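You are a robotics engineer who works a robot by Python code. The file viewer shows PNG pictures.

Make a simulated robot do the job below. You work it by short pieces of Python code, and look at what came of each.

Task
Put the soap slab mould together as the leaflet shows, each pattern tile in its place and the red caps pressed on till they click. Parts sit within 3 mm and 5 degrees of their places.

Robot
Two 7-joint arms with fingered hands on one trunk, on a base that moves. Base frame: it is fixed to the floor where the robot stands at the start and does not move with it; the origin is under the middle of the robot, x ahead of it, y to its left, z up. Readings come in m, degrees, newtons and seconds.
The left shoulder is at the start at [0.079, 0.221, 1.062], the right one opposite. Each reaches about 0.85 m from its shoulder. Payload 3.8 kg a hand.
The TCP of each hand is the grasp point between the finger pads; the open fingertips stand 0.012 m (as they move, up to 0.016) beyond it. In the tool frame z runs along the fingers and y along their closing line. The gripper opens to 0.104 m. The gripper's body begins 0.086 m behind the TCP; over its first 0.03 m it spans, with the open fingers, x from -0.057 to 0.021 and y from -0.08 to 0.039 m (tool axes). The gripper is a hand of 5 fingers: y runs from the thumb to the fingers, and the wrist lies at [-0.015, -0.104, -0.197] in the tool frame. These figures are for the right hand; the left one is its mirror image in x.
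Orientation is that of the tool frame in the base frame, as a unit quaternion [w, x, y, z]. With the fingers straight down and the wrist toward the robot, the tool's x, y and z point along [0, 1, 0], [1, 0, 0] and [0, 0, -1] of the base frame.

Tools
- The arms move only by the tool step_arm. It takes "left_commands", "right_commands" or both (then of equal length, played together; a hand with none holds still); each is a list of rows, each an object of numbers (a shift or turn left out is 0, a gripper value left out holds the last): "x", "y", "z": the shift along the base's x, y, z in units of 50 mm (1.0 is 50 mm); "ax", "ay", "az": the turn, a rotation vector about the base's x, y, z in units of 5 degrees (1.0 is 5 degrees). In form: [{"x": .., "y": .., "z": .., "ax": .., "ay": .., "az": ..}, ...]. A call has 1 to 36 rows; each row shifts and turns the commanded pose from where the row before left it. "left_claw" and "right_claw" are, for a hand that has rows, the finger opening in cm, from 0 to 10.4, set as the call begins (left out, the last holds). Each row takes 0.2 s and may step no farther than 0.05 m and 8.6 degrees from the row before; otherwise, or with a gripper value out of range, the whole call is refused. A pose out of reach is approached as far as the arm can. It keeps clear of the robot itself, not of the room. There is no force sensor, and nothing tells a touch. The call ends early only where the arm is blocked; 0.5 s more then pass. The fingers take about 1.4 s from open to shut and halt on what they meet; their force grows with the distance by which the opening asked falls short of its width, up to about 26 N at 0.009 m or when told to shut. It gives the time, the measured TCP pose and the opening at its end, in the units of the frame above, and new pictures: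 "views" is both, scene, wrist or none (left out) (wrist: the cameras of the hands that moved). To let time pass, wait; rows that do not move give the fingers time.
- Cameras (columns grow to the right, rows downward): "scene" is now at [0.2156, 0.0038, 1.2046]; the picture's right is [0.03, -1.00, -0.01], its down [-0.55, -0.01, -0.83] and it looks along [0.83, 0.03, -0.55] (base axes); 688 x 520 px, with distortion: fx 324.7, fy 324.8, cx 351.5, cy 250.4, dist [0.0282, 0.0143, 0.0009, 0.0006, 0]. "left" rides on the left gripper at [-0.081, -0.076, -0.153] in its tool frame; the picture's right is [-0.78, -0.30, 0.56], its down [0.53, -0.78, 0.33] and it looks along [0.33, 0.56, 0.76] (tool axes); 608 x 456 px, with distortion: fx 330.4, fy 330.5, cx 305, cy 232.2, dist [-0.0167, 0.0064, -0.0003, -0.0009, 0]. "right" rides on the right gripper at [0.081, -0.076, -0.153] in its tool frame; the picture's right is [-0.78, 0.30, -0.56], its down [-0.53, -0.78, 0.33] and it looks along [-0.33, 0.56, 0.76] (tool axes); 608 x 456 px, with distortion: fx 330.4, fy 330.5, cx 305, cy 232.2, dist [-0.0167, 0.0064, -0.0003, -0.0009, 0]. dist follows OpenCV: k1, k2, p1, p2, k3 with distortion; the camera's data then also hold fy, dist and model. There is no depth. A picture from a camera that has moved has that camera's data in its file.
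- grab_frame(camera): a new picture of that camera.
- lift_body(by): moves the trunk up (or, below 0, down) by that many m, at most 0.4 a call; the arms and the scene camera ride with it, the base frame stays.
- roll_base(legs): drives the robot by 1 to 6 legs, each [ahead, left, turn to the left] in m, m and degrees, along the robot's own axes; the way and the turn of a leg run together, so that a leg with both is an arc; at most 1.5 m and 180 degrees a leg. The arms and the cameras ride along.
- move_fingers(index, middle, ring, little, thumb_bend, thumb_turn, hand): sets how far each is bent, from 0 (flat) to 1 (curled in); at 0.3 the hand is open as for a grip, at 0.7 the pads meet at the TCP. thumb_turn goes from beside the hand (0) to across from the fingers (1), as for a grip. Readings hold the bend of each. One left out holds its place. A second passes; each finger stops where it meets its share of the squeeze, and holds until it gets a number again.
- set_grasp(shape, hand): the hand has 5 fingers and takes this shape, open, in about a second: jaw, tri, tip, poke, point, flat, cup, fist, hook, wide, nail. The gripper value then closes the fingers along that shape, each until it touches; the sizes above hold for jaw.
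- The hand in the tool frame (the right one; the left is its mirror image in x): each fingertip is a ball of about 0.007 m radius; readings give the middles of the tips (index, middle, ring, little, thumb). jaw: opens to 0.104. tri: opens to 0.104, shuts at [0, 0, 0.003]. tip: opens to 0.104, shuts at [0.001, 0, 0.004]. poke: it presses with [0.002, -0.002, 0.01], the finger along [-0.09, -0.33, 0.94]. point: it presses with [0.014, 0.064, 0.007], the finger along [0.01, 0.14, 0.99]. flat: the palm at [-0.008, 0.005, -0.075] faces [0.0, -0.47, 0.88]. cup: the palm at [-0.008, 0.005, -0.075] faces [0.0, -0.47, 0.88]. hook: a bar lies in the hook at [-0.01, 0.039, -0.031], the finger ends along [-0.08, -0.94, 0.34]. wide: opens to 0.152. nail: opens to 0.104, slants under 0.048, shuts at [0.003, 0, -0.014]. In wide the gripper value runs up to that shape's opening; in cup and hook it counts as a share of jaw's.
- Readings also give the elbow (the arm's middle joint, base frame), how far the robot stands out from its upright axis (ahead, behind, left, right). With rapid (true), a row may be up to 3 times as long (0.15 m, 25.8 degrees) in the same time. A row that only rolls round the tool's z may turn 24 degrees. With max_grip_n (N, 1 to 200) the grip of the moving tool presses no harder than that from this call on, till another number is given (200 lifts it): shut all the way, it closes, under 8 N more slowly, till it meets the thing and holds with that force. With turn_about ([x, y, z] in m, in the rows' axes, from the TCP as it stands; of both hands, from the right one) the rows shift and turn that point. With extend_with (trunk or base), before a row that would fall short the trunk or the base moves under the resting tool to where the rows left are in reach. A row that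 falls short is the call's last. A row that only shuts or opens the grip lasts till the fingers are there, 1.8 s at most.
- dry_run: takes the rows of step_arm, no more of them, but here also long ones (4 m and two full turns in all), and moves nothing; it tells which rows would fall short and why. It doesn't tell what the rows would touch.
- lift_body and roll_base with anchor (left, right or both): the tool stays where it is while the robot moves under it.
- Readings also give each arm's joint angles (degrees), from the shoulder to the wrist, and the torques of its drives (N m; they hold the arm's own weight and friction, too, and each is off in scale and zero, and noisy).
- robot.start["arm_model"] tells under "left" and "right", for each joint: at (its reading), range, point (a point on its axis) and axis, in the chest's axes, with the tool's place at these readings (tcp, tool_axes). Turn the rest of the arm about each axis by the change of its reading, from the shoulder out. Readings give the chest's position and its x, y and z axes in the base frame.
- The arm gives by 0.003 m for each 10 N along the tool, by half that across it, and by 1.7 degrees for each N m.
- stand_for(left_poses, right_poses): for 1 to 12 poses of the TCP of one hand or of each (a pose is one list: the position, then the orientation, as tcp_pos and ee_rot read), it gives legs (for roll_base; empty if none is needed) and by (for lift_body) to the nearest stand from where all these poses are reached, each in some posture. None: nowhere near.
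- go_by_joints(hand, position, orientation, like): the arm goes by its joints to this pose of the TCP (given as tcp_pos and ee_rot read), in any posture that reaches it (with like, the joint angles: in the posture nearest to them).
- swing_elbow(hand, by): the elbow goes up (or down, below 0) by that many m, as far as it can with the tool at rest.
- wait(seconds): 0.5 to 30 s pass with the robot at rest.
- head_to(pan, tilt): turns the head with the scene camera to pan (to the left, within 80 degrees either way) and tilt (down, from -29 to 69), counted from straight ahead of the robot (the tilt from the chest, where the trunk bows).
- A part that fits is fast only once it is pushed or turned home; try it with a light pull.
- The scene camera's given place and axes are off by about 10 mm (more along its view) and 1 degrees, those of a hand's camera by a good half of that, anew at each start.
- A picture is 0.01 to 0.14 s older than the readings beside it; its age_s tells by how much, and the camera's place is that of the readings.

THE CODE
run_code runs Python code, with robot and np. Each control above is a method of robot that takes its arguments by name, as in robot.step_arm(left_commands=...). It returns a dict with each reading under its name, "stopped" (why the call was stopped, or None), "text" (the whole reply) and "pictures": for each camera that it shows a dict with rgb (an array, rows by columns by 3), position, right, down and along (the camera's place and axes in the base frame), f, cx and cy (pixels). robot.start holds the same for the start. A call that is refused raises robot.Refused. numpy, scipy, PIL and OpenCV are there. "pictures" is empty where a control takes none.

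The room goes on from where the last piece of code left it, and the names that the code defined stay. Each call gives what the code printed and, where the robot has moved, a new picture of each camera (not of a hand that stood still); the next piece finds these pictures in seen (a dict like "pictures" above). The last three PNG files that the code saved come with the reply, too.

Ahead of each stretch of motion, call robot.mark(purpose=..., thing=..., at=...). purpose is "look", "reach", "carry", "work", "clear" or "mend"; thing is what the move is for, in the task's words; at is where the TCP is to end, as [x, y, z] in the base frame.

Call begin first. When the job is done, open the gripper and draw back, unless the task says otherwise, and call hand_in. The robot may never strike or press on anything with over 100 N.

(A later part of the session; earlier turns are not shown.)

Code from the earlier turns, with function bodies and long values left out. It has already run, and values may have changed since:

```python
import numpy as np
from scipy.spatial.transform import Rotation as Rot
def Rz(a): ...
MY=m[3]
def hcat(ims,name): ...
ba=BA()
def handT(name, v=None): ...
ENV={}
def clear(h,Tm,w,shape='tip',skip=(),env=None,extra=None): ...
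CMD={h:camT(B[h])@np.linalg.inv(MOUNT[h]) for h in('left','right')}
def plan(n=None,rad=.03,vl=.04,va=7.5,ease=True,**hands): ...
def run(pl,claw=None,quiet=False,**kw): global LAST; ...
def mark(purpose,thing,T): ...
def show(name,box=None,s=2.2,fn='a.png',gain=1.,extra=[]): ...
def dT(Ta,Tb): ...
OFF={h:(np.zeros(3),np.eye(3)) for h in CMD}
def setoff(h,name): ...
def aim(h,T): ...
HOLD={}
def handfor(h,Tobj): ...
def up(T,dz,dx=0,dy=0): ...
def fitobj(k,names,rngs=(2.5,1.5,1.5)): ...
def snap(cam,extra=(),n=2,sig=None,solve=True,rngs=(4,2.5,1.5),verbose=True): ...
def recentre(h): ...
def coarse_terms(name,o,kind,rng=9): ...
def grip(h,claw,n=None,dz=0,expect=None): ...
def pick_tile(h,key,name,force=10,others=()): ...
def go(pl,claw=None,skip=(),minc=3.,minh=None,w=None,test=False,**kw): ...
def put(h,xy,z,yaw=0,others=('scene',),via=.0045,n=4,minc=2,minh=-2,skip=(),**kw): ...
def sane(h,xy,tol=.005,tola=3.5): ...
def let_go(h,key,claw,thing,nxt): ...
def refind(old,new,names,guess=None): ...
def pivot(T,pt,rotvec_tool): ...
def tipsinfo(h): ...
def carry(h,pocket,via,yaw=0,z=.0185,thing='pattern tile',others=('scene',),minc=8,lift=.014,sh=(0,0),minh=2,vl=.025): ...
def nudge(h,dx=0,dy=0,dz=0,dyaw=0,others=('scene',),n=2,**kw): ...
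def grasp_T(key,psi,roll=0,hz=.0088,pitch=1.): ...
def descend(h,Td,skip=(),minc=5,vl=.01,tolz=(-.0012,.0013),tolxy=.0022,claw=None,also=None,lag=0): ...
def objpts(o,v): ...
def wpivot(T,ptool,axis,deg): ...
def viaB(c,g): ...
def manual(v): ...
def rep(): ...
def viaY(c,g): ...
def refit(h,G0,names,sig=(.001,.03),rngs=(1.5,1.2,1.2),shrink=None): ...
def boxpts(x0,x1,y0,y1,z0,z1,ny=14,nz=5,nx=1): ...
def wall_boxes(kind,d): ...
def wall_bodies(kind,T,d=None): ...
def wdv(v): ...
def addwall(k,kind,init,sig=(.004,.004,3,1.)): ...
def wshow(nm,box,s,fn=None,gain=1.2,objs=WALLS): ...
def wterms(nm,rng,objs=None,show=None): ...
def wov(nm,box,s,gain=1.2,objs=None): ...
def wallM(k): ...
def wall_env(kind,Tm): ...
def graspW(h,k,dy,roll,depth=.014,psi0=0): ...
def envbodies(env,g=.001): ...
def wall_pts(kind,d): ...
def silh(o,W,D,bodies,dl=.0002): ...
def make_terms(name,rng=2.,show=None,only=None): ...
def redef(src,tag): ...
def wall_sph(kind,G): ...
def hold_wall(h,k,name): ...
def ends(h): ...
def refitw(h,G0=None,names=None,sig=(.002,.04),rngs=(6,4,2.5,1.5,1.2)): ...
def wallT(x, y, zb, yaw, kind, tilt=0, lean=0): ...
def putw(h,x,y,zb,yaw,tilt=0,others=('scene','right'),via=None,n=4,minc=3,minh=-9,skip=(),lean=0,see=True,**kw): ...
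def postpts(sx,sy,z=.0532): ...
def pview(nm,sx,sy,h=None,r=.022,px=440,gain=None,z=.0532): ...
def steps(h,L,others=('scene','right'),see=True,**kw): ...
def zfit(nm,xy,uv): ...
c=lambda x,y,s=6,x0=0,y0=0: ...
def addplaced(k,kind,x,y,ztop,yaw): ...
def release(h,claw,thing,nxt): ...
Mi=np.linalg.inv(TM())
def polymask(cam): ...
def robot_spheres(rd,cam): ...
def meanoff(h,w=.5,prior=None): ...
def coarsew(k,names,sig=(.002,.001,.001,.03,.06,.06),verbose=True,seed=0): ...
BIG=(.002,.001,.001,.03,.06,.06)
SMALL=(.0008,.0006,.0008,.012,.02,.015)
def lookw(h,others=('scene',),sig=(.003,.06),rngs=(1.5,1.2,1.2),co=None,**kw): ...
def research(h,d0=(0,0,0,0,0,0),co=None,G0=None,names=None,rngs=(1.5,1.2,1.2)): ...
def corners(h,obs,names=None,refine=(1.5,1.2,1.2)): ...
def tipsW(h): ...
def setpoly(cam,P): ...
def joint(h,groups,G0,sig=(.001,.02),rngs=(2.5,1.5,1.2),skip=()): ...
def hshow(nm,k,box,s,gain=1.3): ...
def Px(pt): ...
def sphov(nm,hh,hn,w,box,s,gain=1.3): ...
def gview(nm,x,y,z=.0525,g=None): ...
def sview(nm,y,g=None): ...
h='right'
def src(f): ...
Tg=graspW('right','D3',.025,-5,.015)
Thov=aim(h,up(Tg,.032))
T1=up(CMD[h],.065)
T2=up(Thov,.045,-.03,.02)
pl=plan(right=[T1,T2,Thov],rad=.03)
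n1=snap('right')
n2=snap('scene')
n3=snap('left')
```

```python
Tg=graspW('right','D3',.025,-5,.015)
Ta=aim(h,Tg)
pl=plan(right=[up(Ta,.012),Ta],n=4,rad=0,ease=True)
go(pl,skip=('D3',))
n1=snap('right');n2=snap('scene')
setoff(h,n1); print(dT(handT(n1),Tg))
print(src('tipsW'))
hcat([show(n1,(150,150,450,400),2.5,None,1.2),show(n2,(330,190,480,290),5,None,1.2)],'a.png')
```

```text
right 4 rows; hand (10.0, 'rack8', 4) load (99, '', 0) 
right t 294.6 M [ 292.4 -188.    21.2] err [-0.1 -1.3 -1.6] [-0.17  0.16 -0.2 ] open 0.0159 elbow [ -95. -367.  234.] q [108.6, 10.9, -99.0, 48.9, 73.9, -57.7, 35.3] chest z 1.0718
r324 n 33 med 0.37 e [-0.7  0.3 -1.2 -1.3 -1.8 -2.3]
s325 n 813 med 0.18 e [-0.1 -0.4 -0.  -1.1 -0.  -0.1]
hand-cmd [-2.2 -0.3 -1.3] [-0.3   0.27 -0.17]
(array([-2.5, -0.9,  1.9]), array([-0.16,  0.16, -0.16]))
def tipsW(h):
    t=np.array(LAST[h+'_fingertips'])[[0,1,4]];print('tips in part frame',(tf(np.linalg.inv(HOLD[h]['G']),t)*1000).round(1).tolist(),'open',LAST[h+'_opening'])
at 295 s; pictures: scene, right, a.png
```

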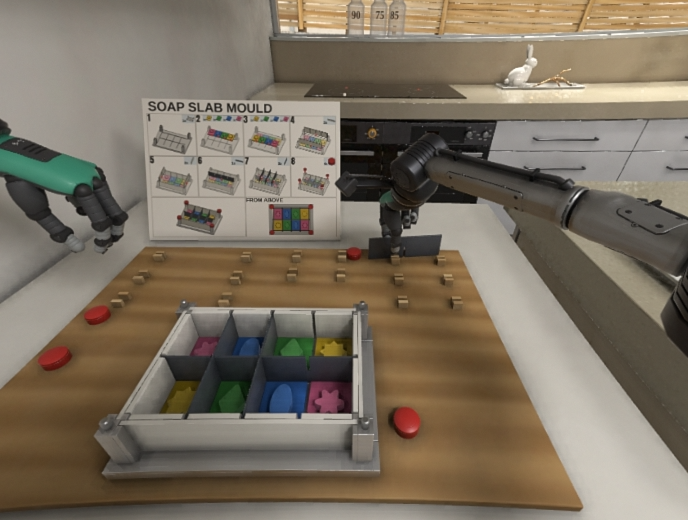

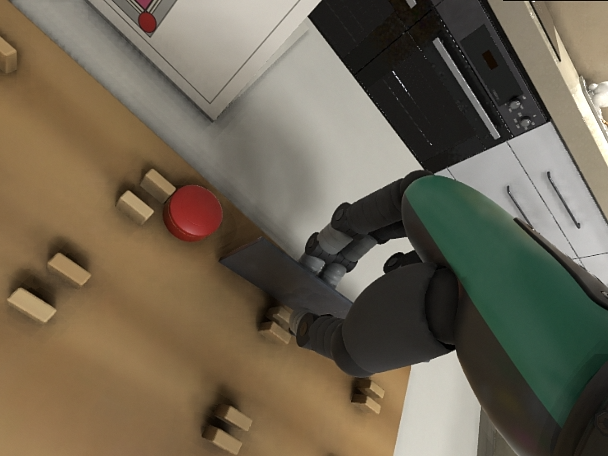

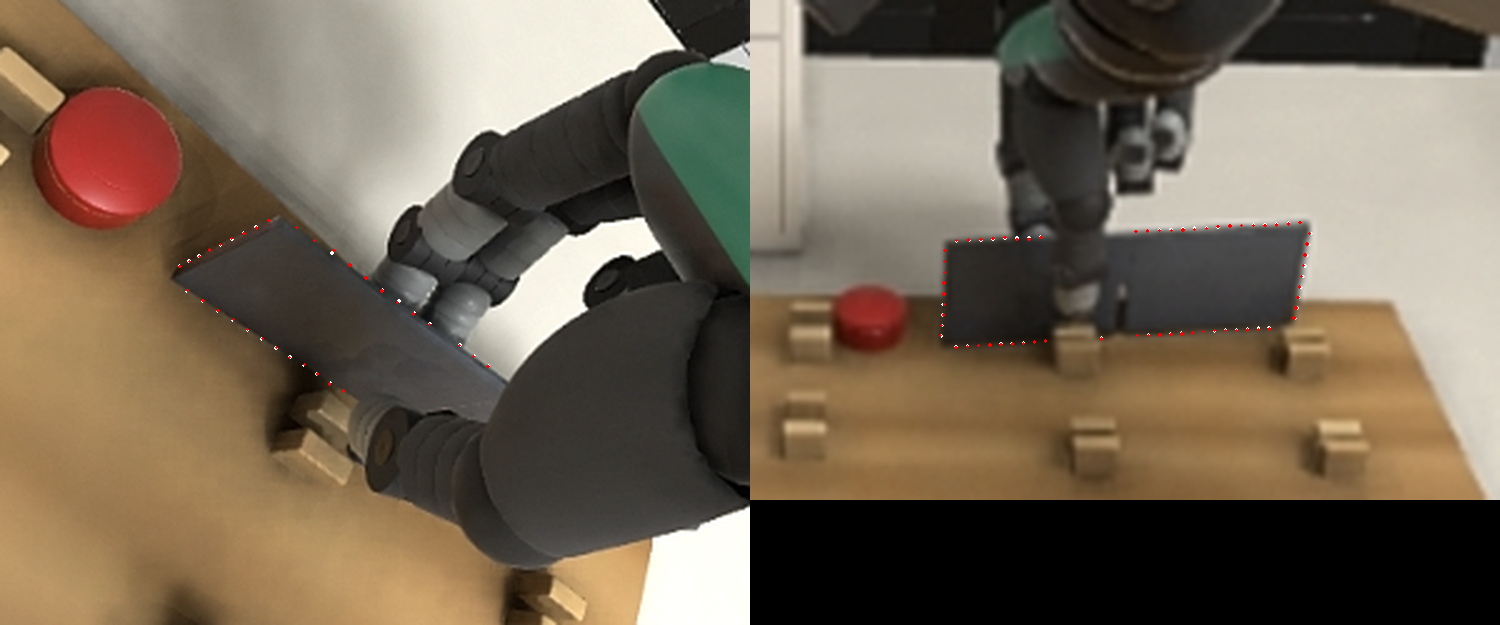

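```python
run({h:[up(CMD[h],-.0017,.0018,.0003)]})
grip(h,.02,9)
run({h:[CMD[h].copy()]})
n1=snap('right');n2=snap('scene')
hold_wall(h,'D3',n1)
hn=lookw(h,('scene',),co=SMALL); tipsW(h)
```

```text
right t 295.2 M [ 294.3 -187.3   18. ] err [-0.1 -0.9 -3.1] [-0.17  0.16 -0.2 ] open 0.0159 elbow [ -95. -362.  231.] q [108.3, 10.6, -98.9, 48.2, 74.0, -57.5, 34.9] chest z 1.0718
right t 296.3 M [ 294.2 -187.6   18.1] err [-0.1 -1.2 -3. ] [-0.17  0.16 -0.2 ] open 0.0008 elbow [ -95. -362.  231.] q [108.3, 10.6, -98.9, 48.2, 73.9, -57.5, 35.0] chest z 1.0718
tips [0.0096 0.0063 0.0042] [-0.0089  0.0061  0.0037] [-0.025  -0.0075 -0.0565] [ 0.0005 -0.0073  0.0028] [0.7, 0.7, 0.96, 0.97, 0.69, 1.0]
right t 297.0 M [ 294.7 -187.5   18.2] err [ 0.4 -1.1 -2.9] [-0.17  0.16 -0.2 ] open 0.0014 elbow [ -94. -362.  234.] q [108.3, 10.5, -98.9, 48.0, 74.0, -57.5, 34.8] chest z 1.0718
r326 n 29 med 0.83 e [-0.  -0.2  1.6  2.8  0.4  0.5]
s327 n 815 med 0.19 e [ 0.6 -0.3  0.3 -1.4 -1.6  0.6]
r328 n 1 med 0.0 e [0. 0. 0. 0. 0. 0.]
s329 n 748 med 0.18 e [ 0.7 -0.7  0.4 -2.7 -1.7  1.1]
  coarse [ 0.3 -0.2 -0.8] [-0.1  1.3 -0.3]
  r328 held pts 32 0.11
  s329 held pts 65 0.23
slip mm [ 1.6 -0.7 -2.2] deg [-1.3  2.3 -1. ] sd [0.33 0.25 0.61] [0.22 0.22 0.15]
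held at [ 296.5 -210.5   33.2] ypr [ 6.08  2.47 -1.25]
hand-cmd [-0.7  0.5 -2. ] [-0.19  0.16 -0.28]
  end 1 bottom [ 286.7 -139.3  -16.6] top [ 288.7 -138.    31.7]
  end -1 bottom [ 302.3 -284.2  -13.4] top [ 304.2 -283.    34.8]
tips in part frame [[6.1, 33.8, -17.8], [6.7, 16.0, -16.4], [-7.3, 24.1, -15.4]] open 0.0014
at 297 s; pictures: scene, right, held.png
```

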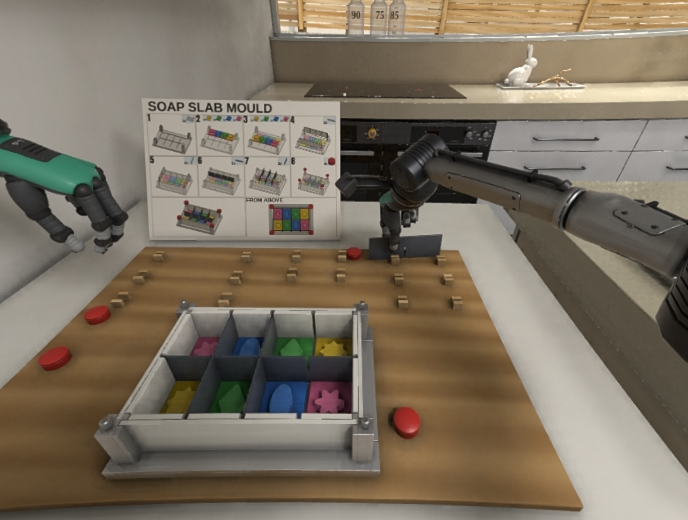

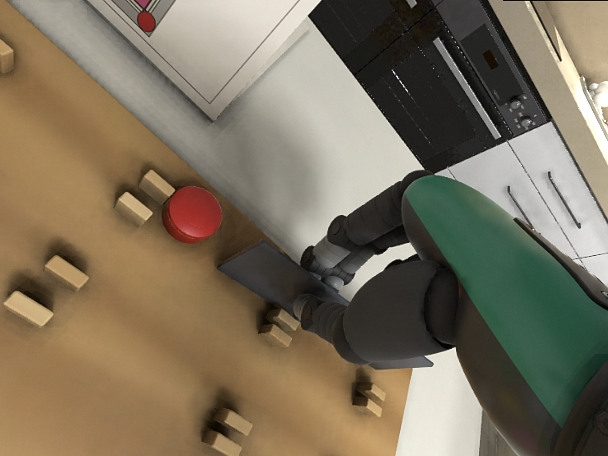

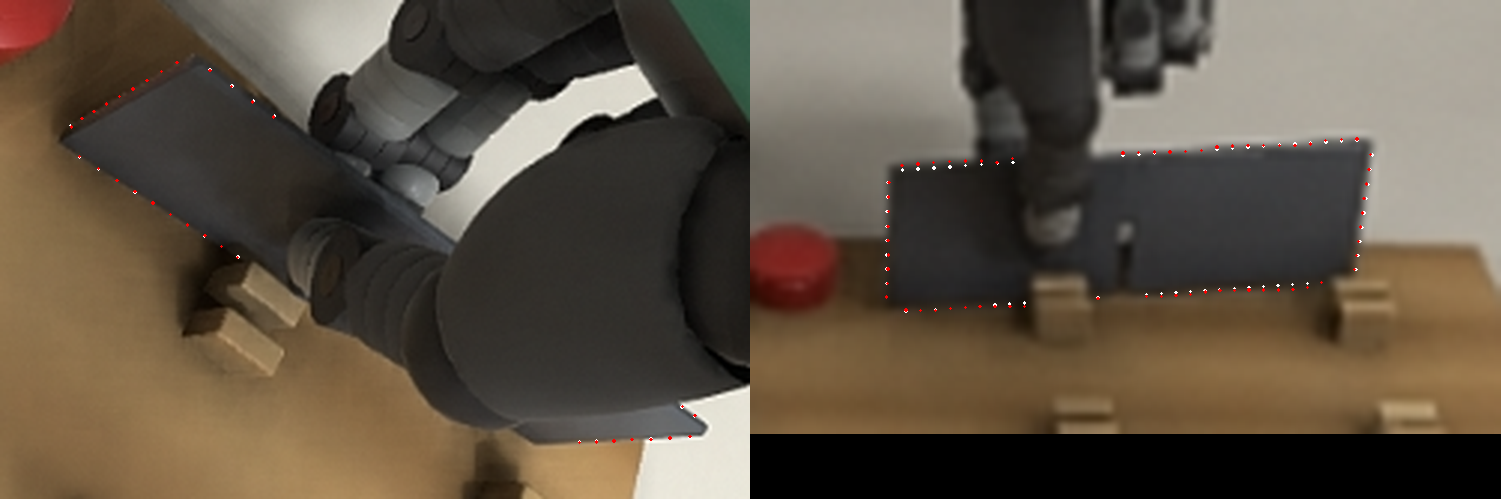

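```python
OFF[h]=(Rz(MY)@np.array([0,-.0005,-.0015]),Rot.from_rotvec(Rz(MY)@np.radians([0,.1,-.3])).as_matrix())
Tf=handfor(h,wallT(0,-.0547,.0023,90,'DS'))
print('final clear',clear(h,Mi@Tf,.002,'tri'),(Mi@Tf)[:3,3])
Th=aim(h,handfor(h,wallT(0,-.0547,.0655,90,'DS')))
T1=up(CMD[h],.075,-.005)
T2=aim(h,handfor(h,wallT(0.17,-.15,.088,45,'DS')))
T3=aim(h,handfor(h,wallT(0.0,-.0547,.088,90,'DS')))
pl=plan(right=[T1,T2,T3,Th],rad=.03,vl=.035,va=7)
go(pl,test=True)
for T in pl[h]: print(((Mi@T@HOLD[h]['G'])[:3,3]*1000).round(),end=' ')
```

```text
final clear (np.float64(4.7), 'DLp') [-0.0251 -0.0543  0.0371]
right 17 rows; hand (17.0, 'rack8', 1) load (6.0, 'rack8', 1) 
[ 296. -211.   54.] [ 294. -211.   87.] [ 286. -208.  111.] [ 265. -198.  116.] [ 245. -188.  121.] [ 224. -178.  126.] [ 203. -167.  130.] [ 182. -156.  135.] [ 160. -144.  138.] [ 135. -130.  138.] [ 111. -116.  138.] [  86. -102.  138.] [ 61. -88. 138.] [ 35. -73. 138.] [ 10. -59. 138.] [  0. -54. 126.] [ -0. -54. 115.]
at 297 s; pictures: scene
```

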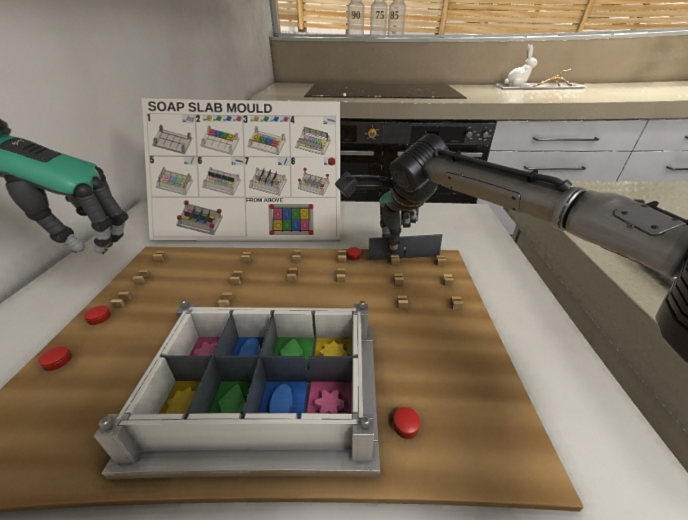

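```python
mark('carry','third short divider',Tf)
go(pl)
hn=lookw(h,('scene','left'),co=BIG); tipsW(h)
```

```text
right 17 rows; hand (17.0, 'rack8', 1) load (6.0, 'rack8', 1) 
right t 301.0 M [-24.9 -53.8 101.8] err [ 0.2 -0.   0.1] [-0.18  0.07 -0.38] open 0.0014 elbow [-131. -474.  244.] q [110.3, 33.0, -82.7, 109.6, 105.6, -59.4, -17.3] chest z 1.0709
r330 n 494 med 0.21 e [-1.  -0.7  0.6  1.8  2.9  1.2]
s331 n 565 med 0.2 e [ 0.5 -0.3  0.1 -1.4 -1.3  0.4]
l332 n 352 med 0.26 e [ 2.2 -1.  -1.6 -2.1 -2.1  1.1]
  coarse [0.6 0.2 0.8] [1.9 1.2 2.6]
  r330 held pts 31 0.17
  s331 held pts 33 0.21
  l332 held pts 6 0.16
slip mm [ 0.5 -0.   1.3] deg [2.2 1.2 2.7] sd [0.13 0.11 0.21] [0.17 0.14 0.08]
held at [ -0.6 -52.7 116.2] ypr [92.53  1.14  2.05]
hand-cmd [-0.6  1.1 -0.5] [ 0.03 -0.1  -0.45]
  end 1 bottom [-75.1 -56.9  70.5] top [-73.4 -55.8 118.8]
  end -1 bottom [ 70.5 -50.5  65.3] top [ 72.2 -49.5 113.6]
tips in part frame [[7.1, 33.2, -20.1], [7.3, 15.0, -18.1], [-6.4, 23.7, -17.8]] open 0.0014
at 301 s; pictures: scene, right, held.png
```

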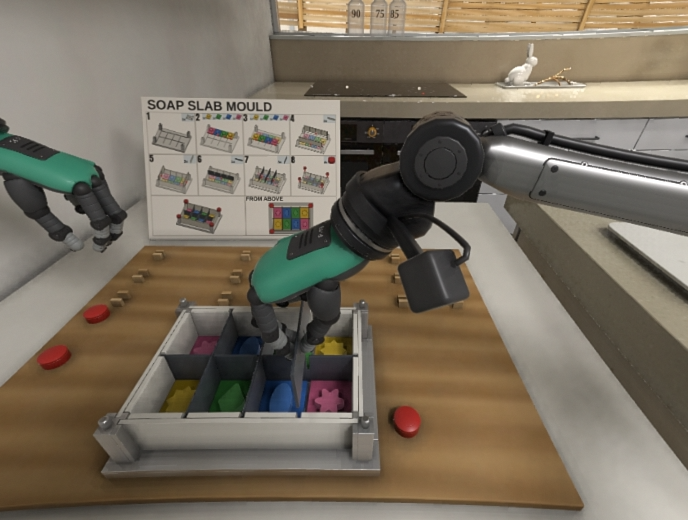

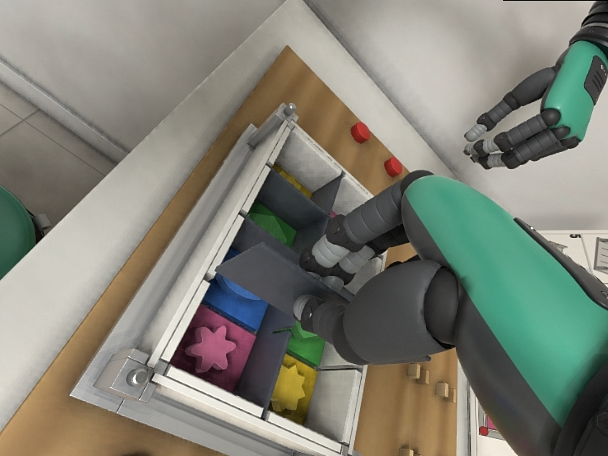

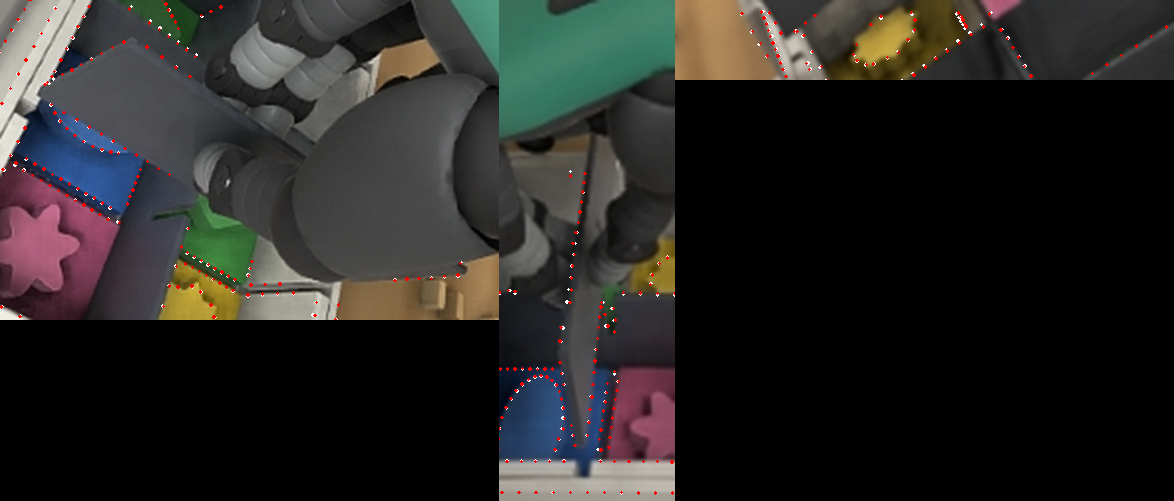

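```python
meanoff(h)
hn=putw(h,0.0001,-.0547,.0558,90,others=('scene','left'),via=.004,co=SMALL)
```

```text
aim off [-0.5  0.6 -0.7]
right 4 rows; hand (31.3, 'DLp', 4) load (3.7, 'LW2p', 4) 
right t 302.4 M [-25.4 -54.6  87.1] err [-1.5 -0.6 -1.9] [ 0.02  0.05 -0.25] open 0.0014 elbow [-135. -485.  240.] q [109.2, 35.2, -84.2, 113.1, 100.6, -55.4, -14.0] chest z 1.0709
r333 n 476 med 0.22 e [-1.9 -1.4  0.7  2.8  2.5  2. ]
s334 n 510 med 0.21 e [ 0.4 -0.5  0.3 -1.9 -1.3  0.3]
l335 n 355 med 0.24 e [ 2.5 -1.  -1.7 -2.6 -2.8  0.8]
  coarse [-0.2  0.3  0.1] [-0.  -0.1  0.1]
  r333 held pts 30 0.19
  s334 held pts 34 0.14
  l335 held pts 11 0.18
slip mm [ 0. -0.  0.] deg [0.1 0.2 0. ] sd [0.13 0.11 0.19] [0.17 0.15 0.07]
held at [  0.4 -55.2 103.5] ypr [90.25 -0.02  0.2 ]
hand-cmd [-0.2  0.1 -1.4] [ 0.16 -0.05 -0.19]
  end 1 bottom [-72.6 -55.5  55.4] top [-72.5 -55.5 103.7]
  end -1 bottom [ 73.2 -54.8  54.9] top [ 73.4 -54.8 103.2]
at 302 s; pictures: scene, right, held.png
```

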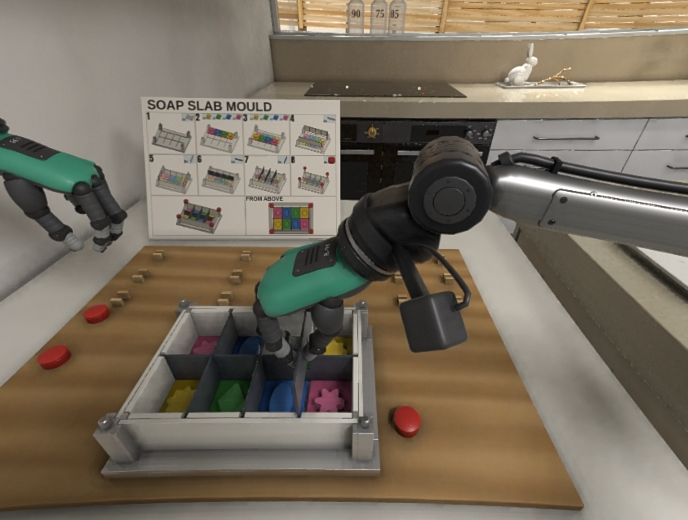

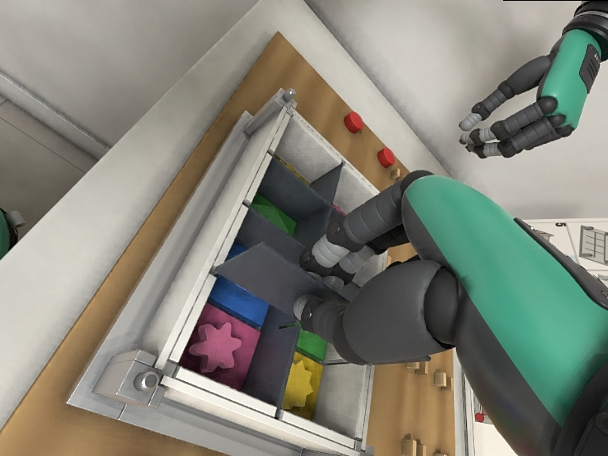

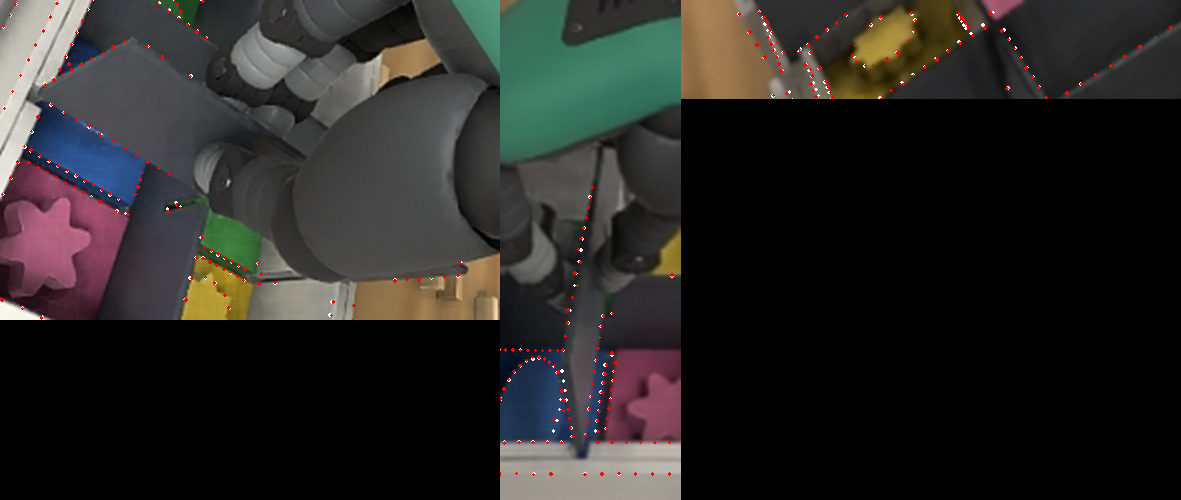

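```python
hn=steps(h,[(-.1,.55,-2,-.2),(0,0,-2.5),(0,0,-2.5)],others=('scene','left'),co=SMALL)
```

```text
right t 303.3 M [-24.  -54.8  82.7] err [-0.1 -1.5  0.7] [ 0.02  0.05 -0.05] open 0.0014 elbow [-136. -480.  234.] q [108.5, 35.2, -84.6, 113.2, 99.7, -54.8, -14.0] chest z 1.0709
r336 n 456 med 0.24 e [-0.2  1.  -0.1  0.5  2.  -0.9]
s337 n 505 med 0.19 e [ 0.6 -0.5  0.5 -2.  -1.7  0.5]
l338 n 351 med 0.24 e [ 2.4 -1.  -1.8 -2.6 -2.6  0.7]
  coarse [-0.4  0.4 -0.9] [-0.1 -0.7  0.1]
  r336 held pts 31 0.25
  s337 held pts 36 0.4
  l338 held pts 12 0.33
slip mm [-0.1 -0.  -1.2] deg [-0.5 -0.8 -0. ] sd [0.12 0.12 0.19] [0.18 0.15 0.07]
held at [  0.6 -54.8  95. ] ypr [90.24 -0.88 -0.32]
hand-cmd [-0.  -0.2 -1.7] [ 0.21 -0.11  0.03]
  end 1 bottom [-72.1 -54.4  46.3] top [-72.3 -55.1  94.6]
  end -1 bottom [ 73.8 -53.8  47.1] top [ 73.5 -54.5  95.4]
at 303 s; pictures: scene, right, held.png
```

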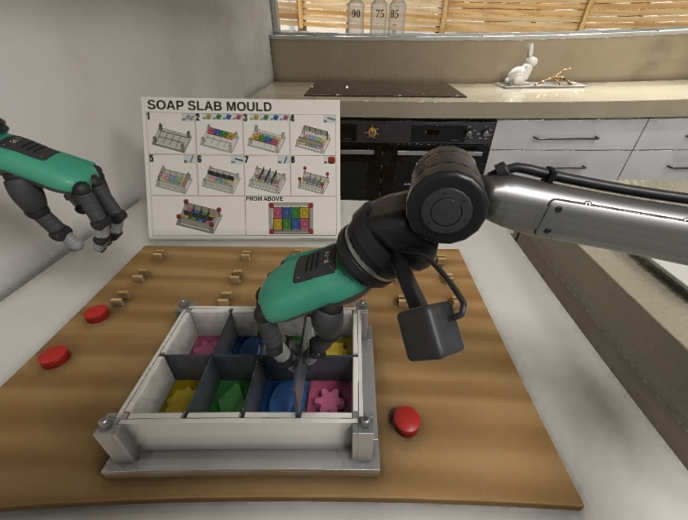

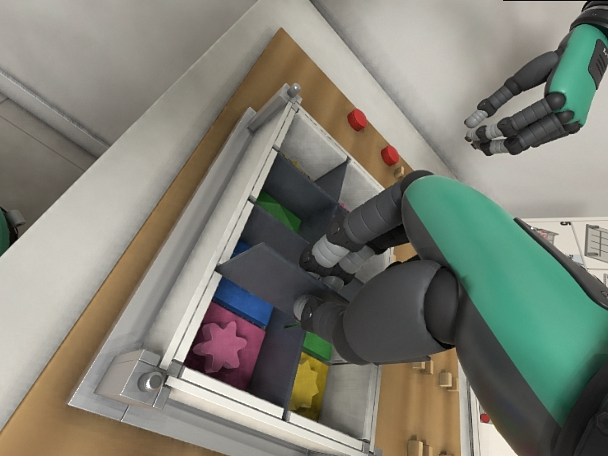

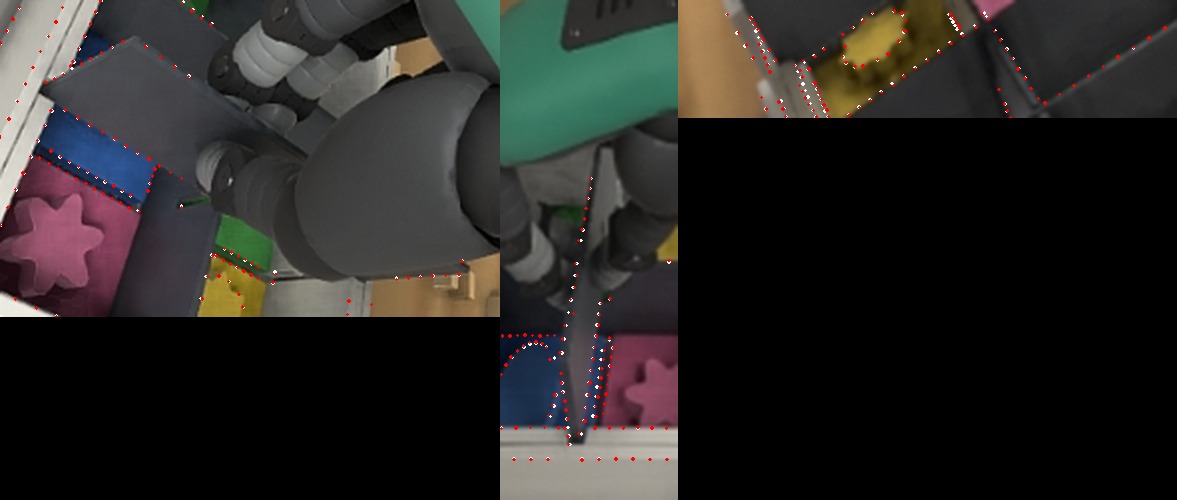

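```python
hn=steps(h,[(-.2,-.2,-3,0,-.2,.1),(-.1,-.2,-4,0,-.2,.1),(0,0,-5),(0,0,-5),(0,0,-6),(0,0,-6)],others=('scene','left'),co=SMALL)
```

```text
right t 305.0 M [-24.6 -54.7  51.3] err [-0.5 -1.2 -1.8] [-0.04 -0.18  0.03] open 0.0001 elbow [-135. -484.  231.] q [106.1, 35.3, -87.5, 113.8, 96.4, -52.2, -14.1] chest z 1.0723
r339 n 418 med 0.28 e [-0.3  0.3  0.   1.6  1.1  0.4]
s340 n 465 med 0.19 e [ 0.4 -0.5  0.1 -1.6 -1.1  0.3]
l341 n 339 med 0.26 e [ 1.8 -0.6 -1.  -0.2 -0.3  1.2]
  coarse [-0.2 -0.2 -0.1] [ 1.2 -0.4  0.1]
  r339 held pts 18 0.07
  s340 held pts 22 0.46
  l341 held pts 19 0.1
slip mm [-0.1 -0.2  0.2] deg [ 2.  -0.4  0.6] sd [0.14 0.16 0.19] [0.2  0.16 0.1 ]
held at [  0.2 -55.1  66.1] ypr [90.8  -0.72  1.74]
hand-cmd [-0.4 -0.3 -1.8] [ 0.03 -0.23  0.03]
  end 1 bottom [-74.2 -55.6  20.1] top [-72.7 -56.2  68.4]
  end -1 bottom [ 71.6 -53.5  15.6] top [ 73.1 -54.1  63.9]
at 305 s; pictures: scene, right, held.png
```

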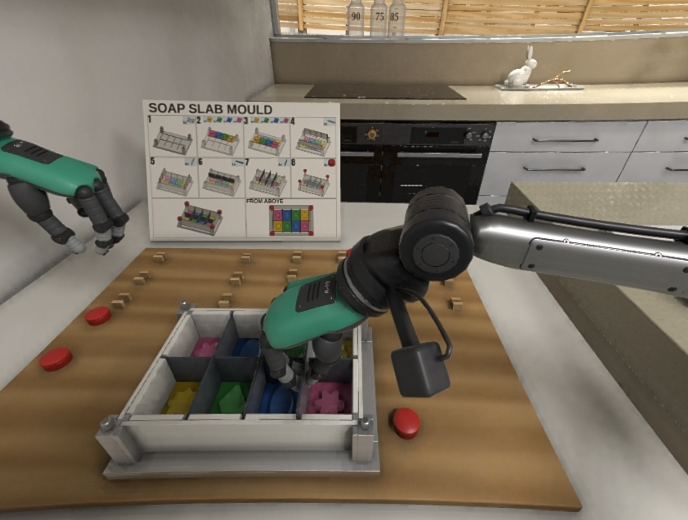

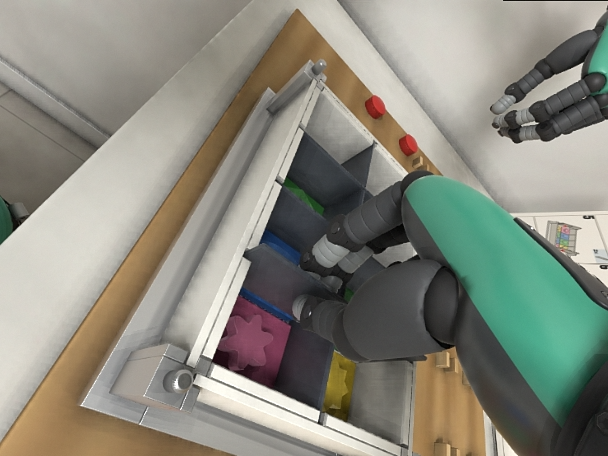

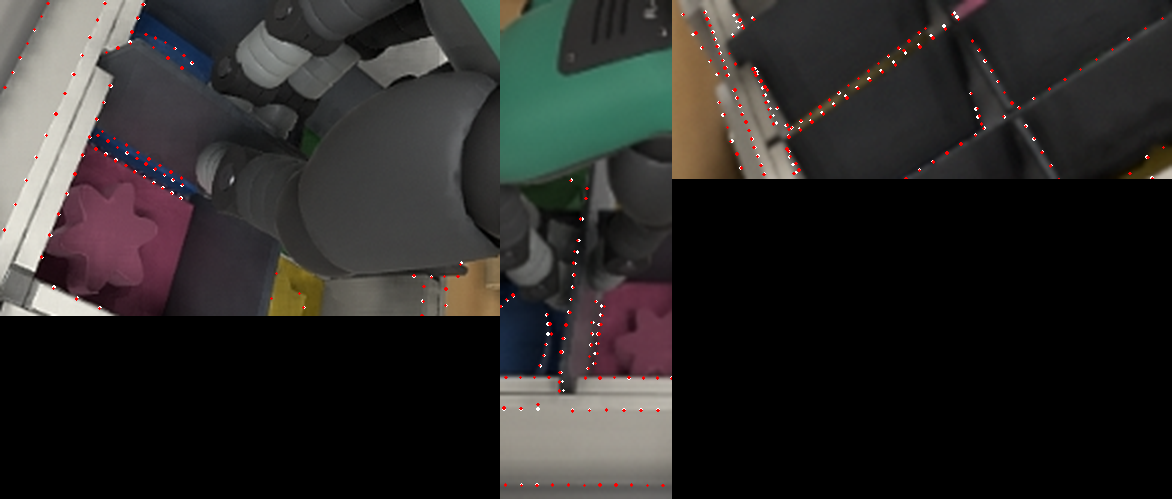

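```python
print(clear(h,Mi@up(handT('r339'),-.016),.002,'tri'))
hn=steps(h,[(0,0,-5,0,0,-.4),(0,0,-5,0,0,-.4),(0,0,-3.5),(0,0,-2.6)],others=('scene','left'),co=SMALL)
```

```text
(np.float64(3.9), 'DLp')
right t 306.0 M [-24.9 -55.1  35.8] err [-0.3 -1.5 -0.9] [-0.11  0.04 -0.11] open 0.0001 elbow [-135. -485.  218.] q [104.6, 35.6, -88.7, 114.5, 93.8, -50.7, -13.8] chest z 1.0723
r342 n 395 med 0.27 e [-0.9  0.3 -0.1  0.9  1.8  0.8]
s343 n 444 med 0.16 e [ 0.3 -0.7  0.2 -2.  -1.   0.2]
l344 n 340 med 0.23 e [ 1.8 -1.1 -0.9 -2.  -0.6  1.2]
  coarse [-0.9 -0.1 -0.3] [-0.3 -0.1  0.7]
  r342 held pts 3 0.04
  s343 held pts 15 0.26
  l344 held pts 8 0.2
slip mm [-1.5 -0.6 -0. ] deg [ 0.2 -0.1  0.9] sd [0.15 0.41 0.29] [0.28 3.41 0.18]
held at [  0.7 -57.3  50.3] ypr [91.63 -0.81  1.44]
hand-cmd [ 0.1 -0.9 -1.3] [ 0.01  0.11 -0.  ]
  end 1 bottom [-73.4 -58.7   3.8] top [-72.2 -59.4  52.1]
  end -1 bottom [ 72.3 -54.5   0.2] top [ 73.5 -55.2  48.5]
at 306 s; pictures: scene, right, held.png
```

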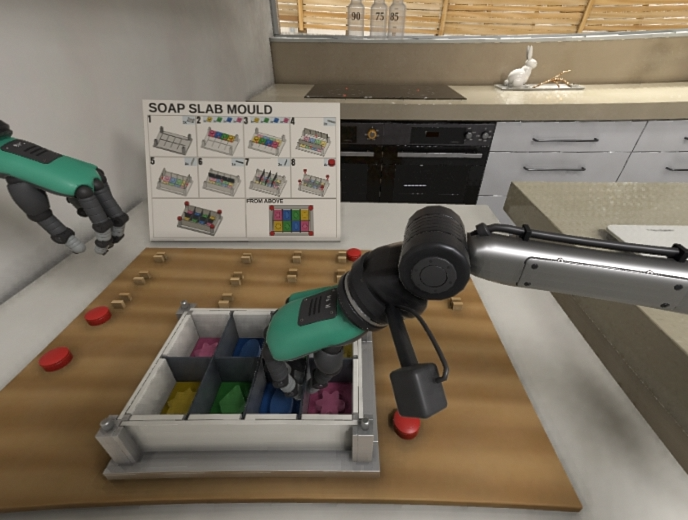

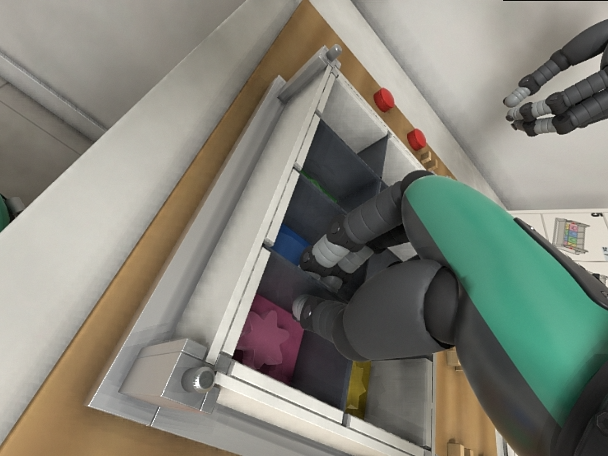

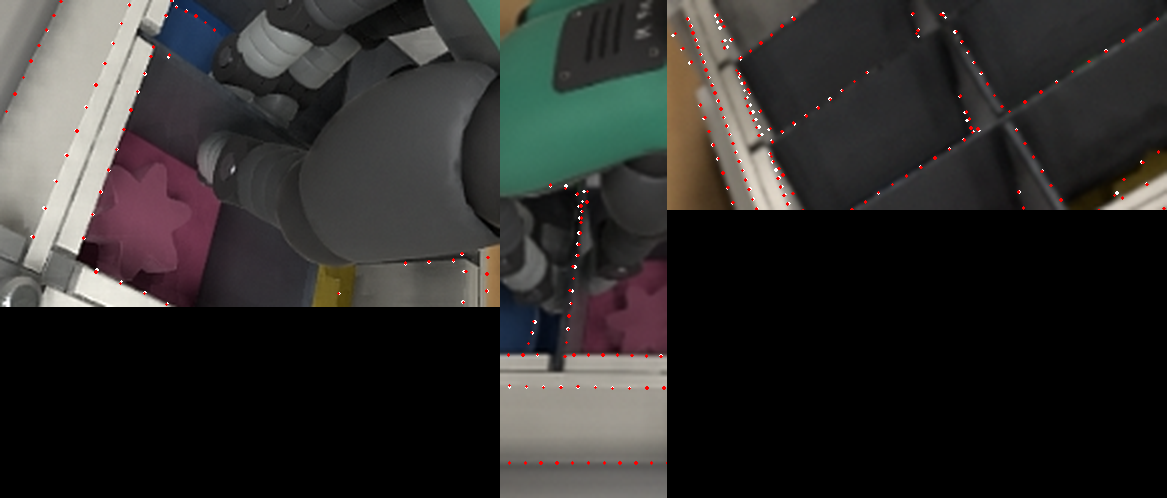

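```python
redef('''
from scipy.ndimage import map_coordinates
from scipy.optimize import least_squares
CP=dict(R=.015,H=.0135,b=.002)
def cap_mesh(R,H,b,n=48):
    a=np.arange(n)*2*np.pi/n; prof=[(R-.0003,0),(R,.0004),(R,H-b),(R-b*.13,H-b*.5),(R-b*.5,H-b*.13),(R-b,H)]
    return np.concatenate([np.c_[r*np.cos(a),r*np.sin(a),np.full(n,z)] for r,z in prof])
def hullof(uv):
    i=cv2.convexHull(uv.astype(np.float32),returnPoints=False)[:,0];P_=uv[i]
    e=np.roll(P_,-1,0)-P_;L_=np.linalg.norm(e,axis=1);ok=L_>1e-6;P_=P_[ok];e=e[ok];L_=L_[ok];n=np.c_[e[:,1],-e[:,0]]/L_[:,None]
    if ((P_.mean(0)-P_[0])@n[0])>0: n=-n
    return P_,n,e,L_
def sdist(hl,q): return ((q[:,None,:]-hl[0][None])*hl[1][None]).sum(2).max(1)
def isred(c): return (c[...,0]>30)&(c[...,1]<.5*c[...,0])&(c[...,2]<.58*c[...,0])&(c[...,1]-c[...,2]<.17*c[...,0])
def capedges(p,Pw,rng,step=1.5):
    uv=projv(p,Pw);P_,n,e,L_=hullof(uv);s=np.r_[0,np.cumsum(L_)];ss=np.arange(0,s[-1],max(step,s[-1]/140));i=np.clip(np.searchsorted(s,ss,'right')-1,0,len(L_)-1)
    q=P_[i]+e[i]*((ss-s[i])/L_[i])[:,None];nn=n[i];im=p['rgb'].astype(np.float32);t=np.arange(-rng-3.5,rng+3.51,.25)
    S_=q[:,None,:]+t[None,:,None]*nn[:,None,:];C=np.stack([map_coordinates(im[...,c],[S_[...,1],S_[...,0]],order=1,mode='nearest') for c in range(3)],-1)
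    rd=isred(C);out=[];Hh,Ww=im.shape[:2]
    for j in range(len(q)):
        if not(2<q[j,0]<Ww-3 and 2<q[j,1]<Hh-3): continue
        k=np.where(rd[j,:-1]&~rd[j,1:])[0];k=k[(k>=10)&(k<len(t)-11)]
        k=[x for x in k if rd[j,x-7:x].all() and not rd[j,x+1:x+9].any()]
        if not k: continue
        x=min(k,key=lambda x:abs(t[x]));ci=C[j,x-8:x-4].mean(0);co=C[j,x+6:x+10].mean(0)
        f=lambda c:c[...,0]-c[...,1]*.5-c[...,2]*.5
        d=ci-co
        if np.linalg.norm(d)<22: continue
        a=(C[j,x-7:x+9]-co)@d/(d@d);m=np.where((a[:-1]>=.5)&(a[1:]<.5))[0]
        if len(m)!=1: continue
        m=m[0];tt=t[x-7+m]+.25*(a[m]-.5)/(a[m]-a[m+1]);out.append(np.r_[q[j]+tt*nn[j],co])
    return np.array(out).reshape(-1,5)
def capT(x):
    return TM()@T4(x[:3],Rot.from_rotvec([x[3],x[4],0]).as_matrix())
def fitcap(names,x0,sig=(.02,.02,.02,.1,.1),rngs=(8,4,2,1.5),shape=False,skip=None,draw='cap.png',asym=True,pad=14,ret=False):
    x0=np.array(list(x0)+[0]*(5-len(x0)),float);sg=np.array(sig,float);ps=[cpic(n) for n in names]
    if shape: x0=np.r_[x0,CP['R'],CP['H'],CP['b']];sg=np.r_[sg,.003,.003,.002]
    mesh=lambda x:tf(capT(x),cap_mesh(*(x[5:8] if shape else (CP['R'],CP['H'],CP['b']))))
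    x=x0.copy()
    for rng in rngs:
        E=[capedges(p,mesh(x),rng) for p in ps]
        if skip: E=[e[~skip(n,e)] if len(e) else e for n,e in zip(names,E)]
        def res(u,raw=False):
            xx=x0+u*sg;Pw=mesh(xx);r=[sdist(hullof(projv(p,Pw)),e[:,:2]) if len(e) else np.zeros(0) for p,e in zip(ps,E)]
            if raw: return r
            r=np.concatenate(r);s=np.where(r<0,.12*rng if asym else .3*rng,.3*rng)+.1
            return np.r_[np.sign(r)*np.sqrt(np.log1p((r/s)**2))*s/.5,u]
        so=least_squares(res,(x-x0)/sg,diff_step=None,x_scale=1,max_nfev=40);x=x0+so.x*sg
    sd=np.sqrt(np.diag(np.linalg.inv(so.jac.T@so.jac)))*sg;rr=res(so.x,True)
    print('cap',(x[:3]*1000).round(1),'tilt',np.degrees(x[3:5]).round(1),(x[5:]*1000).round(2),'sd',(sd[:3]*1000).round(2),np.degrees(sd[3:5]).round(1),(sd[5:]*1000).round(2),[(n,len(r),round(float(np.median(np.abs(r))),2) if len(r) else 0) for n,r in zip(names,rr)])
    if draw:
        ims=[]
        for p,e in zip(ps,E):
            uv=projv(p,mesh(x));lo=np.maximum(uv.min(0)-pad,0).astype(int);hi=np.minimum(uv.max(0)+pad,p['rgb'].shape[1::-1]).astype(int)
            if (hi-lo).min()<6: continue
            s=min(460,1500/len(ps))/(hi-lo).max();im=cv2.resize(np.ascontiguousarray(p['rgb'][lo[1]:hi[1],lo[0]:hi[0]]).astype(np.uint8),None,fx=s,fy=s,interpolation=cv2.INTER_CUBIC)
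            im=np.clip(im*1.2,0,255).astype(np.uint8)
            cv2.polylines(im,[(((hullof(uv)[0]-lo+.5)*s-.5)*16).astype(np.int32)],True,(0,255,255),1,cv2.LINE_AA,4)
            for q in e: cv2.circle(im,tuple((((q[:2]-lo+.5)*s-.5)*16).astype(int)),20,(255,255,0),-1,cv2.LINE_AA,4)
            ims.append(im)
        Hm=max(i.shape[0] for i in ims);Image.fromarray(np.concatenate([np.pad(i,((0,Hm-i.shape[0]),(0,4),(0,0))) for i in ims],1)).save(draw)
    return x
''','cap')
xC4=fitcap(['r321','r324','s322','s325'],[.292,-.109,-.014],sig=(.02,.02,.0005,.001,.001),shape=True,asym=False,draw='c4.png')
xC3=fitcap(['s322','s325','s331'],[-.043,-.170,-.014],sig=(.02,.02,.0005,.001,.001),shape=True,asym=False,draw='c3.png')
xC2=fitcap(['s322','r330','r339','r315'],[.045,.290,-.014],sig=(.02,.02,.0005,.001,.001),shape=True,asym=False,draw='c2.png')
```

```text
cap [ 296.5 -109.9  -15.2] tilt [0. 0.] [12.98 12.78 -2.26] sd [0.24 0.05 0.33] [0.1 0.1] [0.22 0.48 0.21] [('r321', 96, 1.4), ('r324', 93, 0.39), ('s322', 31, 0.19), ('s325', 31, 0.18)]
cap [ -44.  -170.3  -14. ] tilt [-0.  0.] [14.02 13.98 -0.83] sd [0.4  0.14 0.5 ] [0.1 0.1] [0.25 0.56 0.27] [('s322', 61, 0.11), ('s325', 60, 0.12), ('s331', 60, 0.16)]
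cap [ 43.9 289.7 -14.3] tilt [0. 0.] [14.54 14.2   2.4 ] sd [0.2  0.34 0.24] [0.1 0.1] [0.09 0.41 0.83] [('s322', 60, 0.16), ('r330', 42, 0.13), ('r339', 45, 0.13), ('r315', 49, 0.19)]
at 306 s; pictures: c4.png, c3.png, c2.png
```

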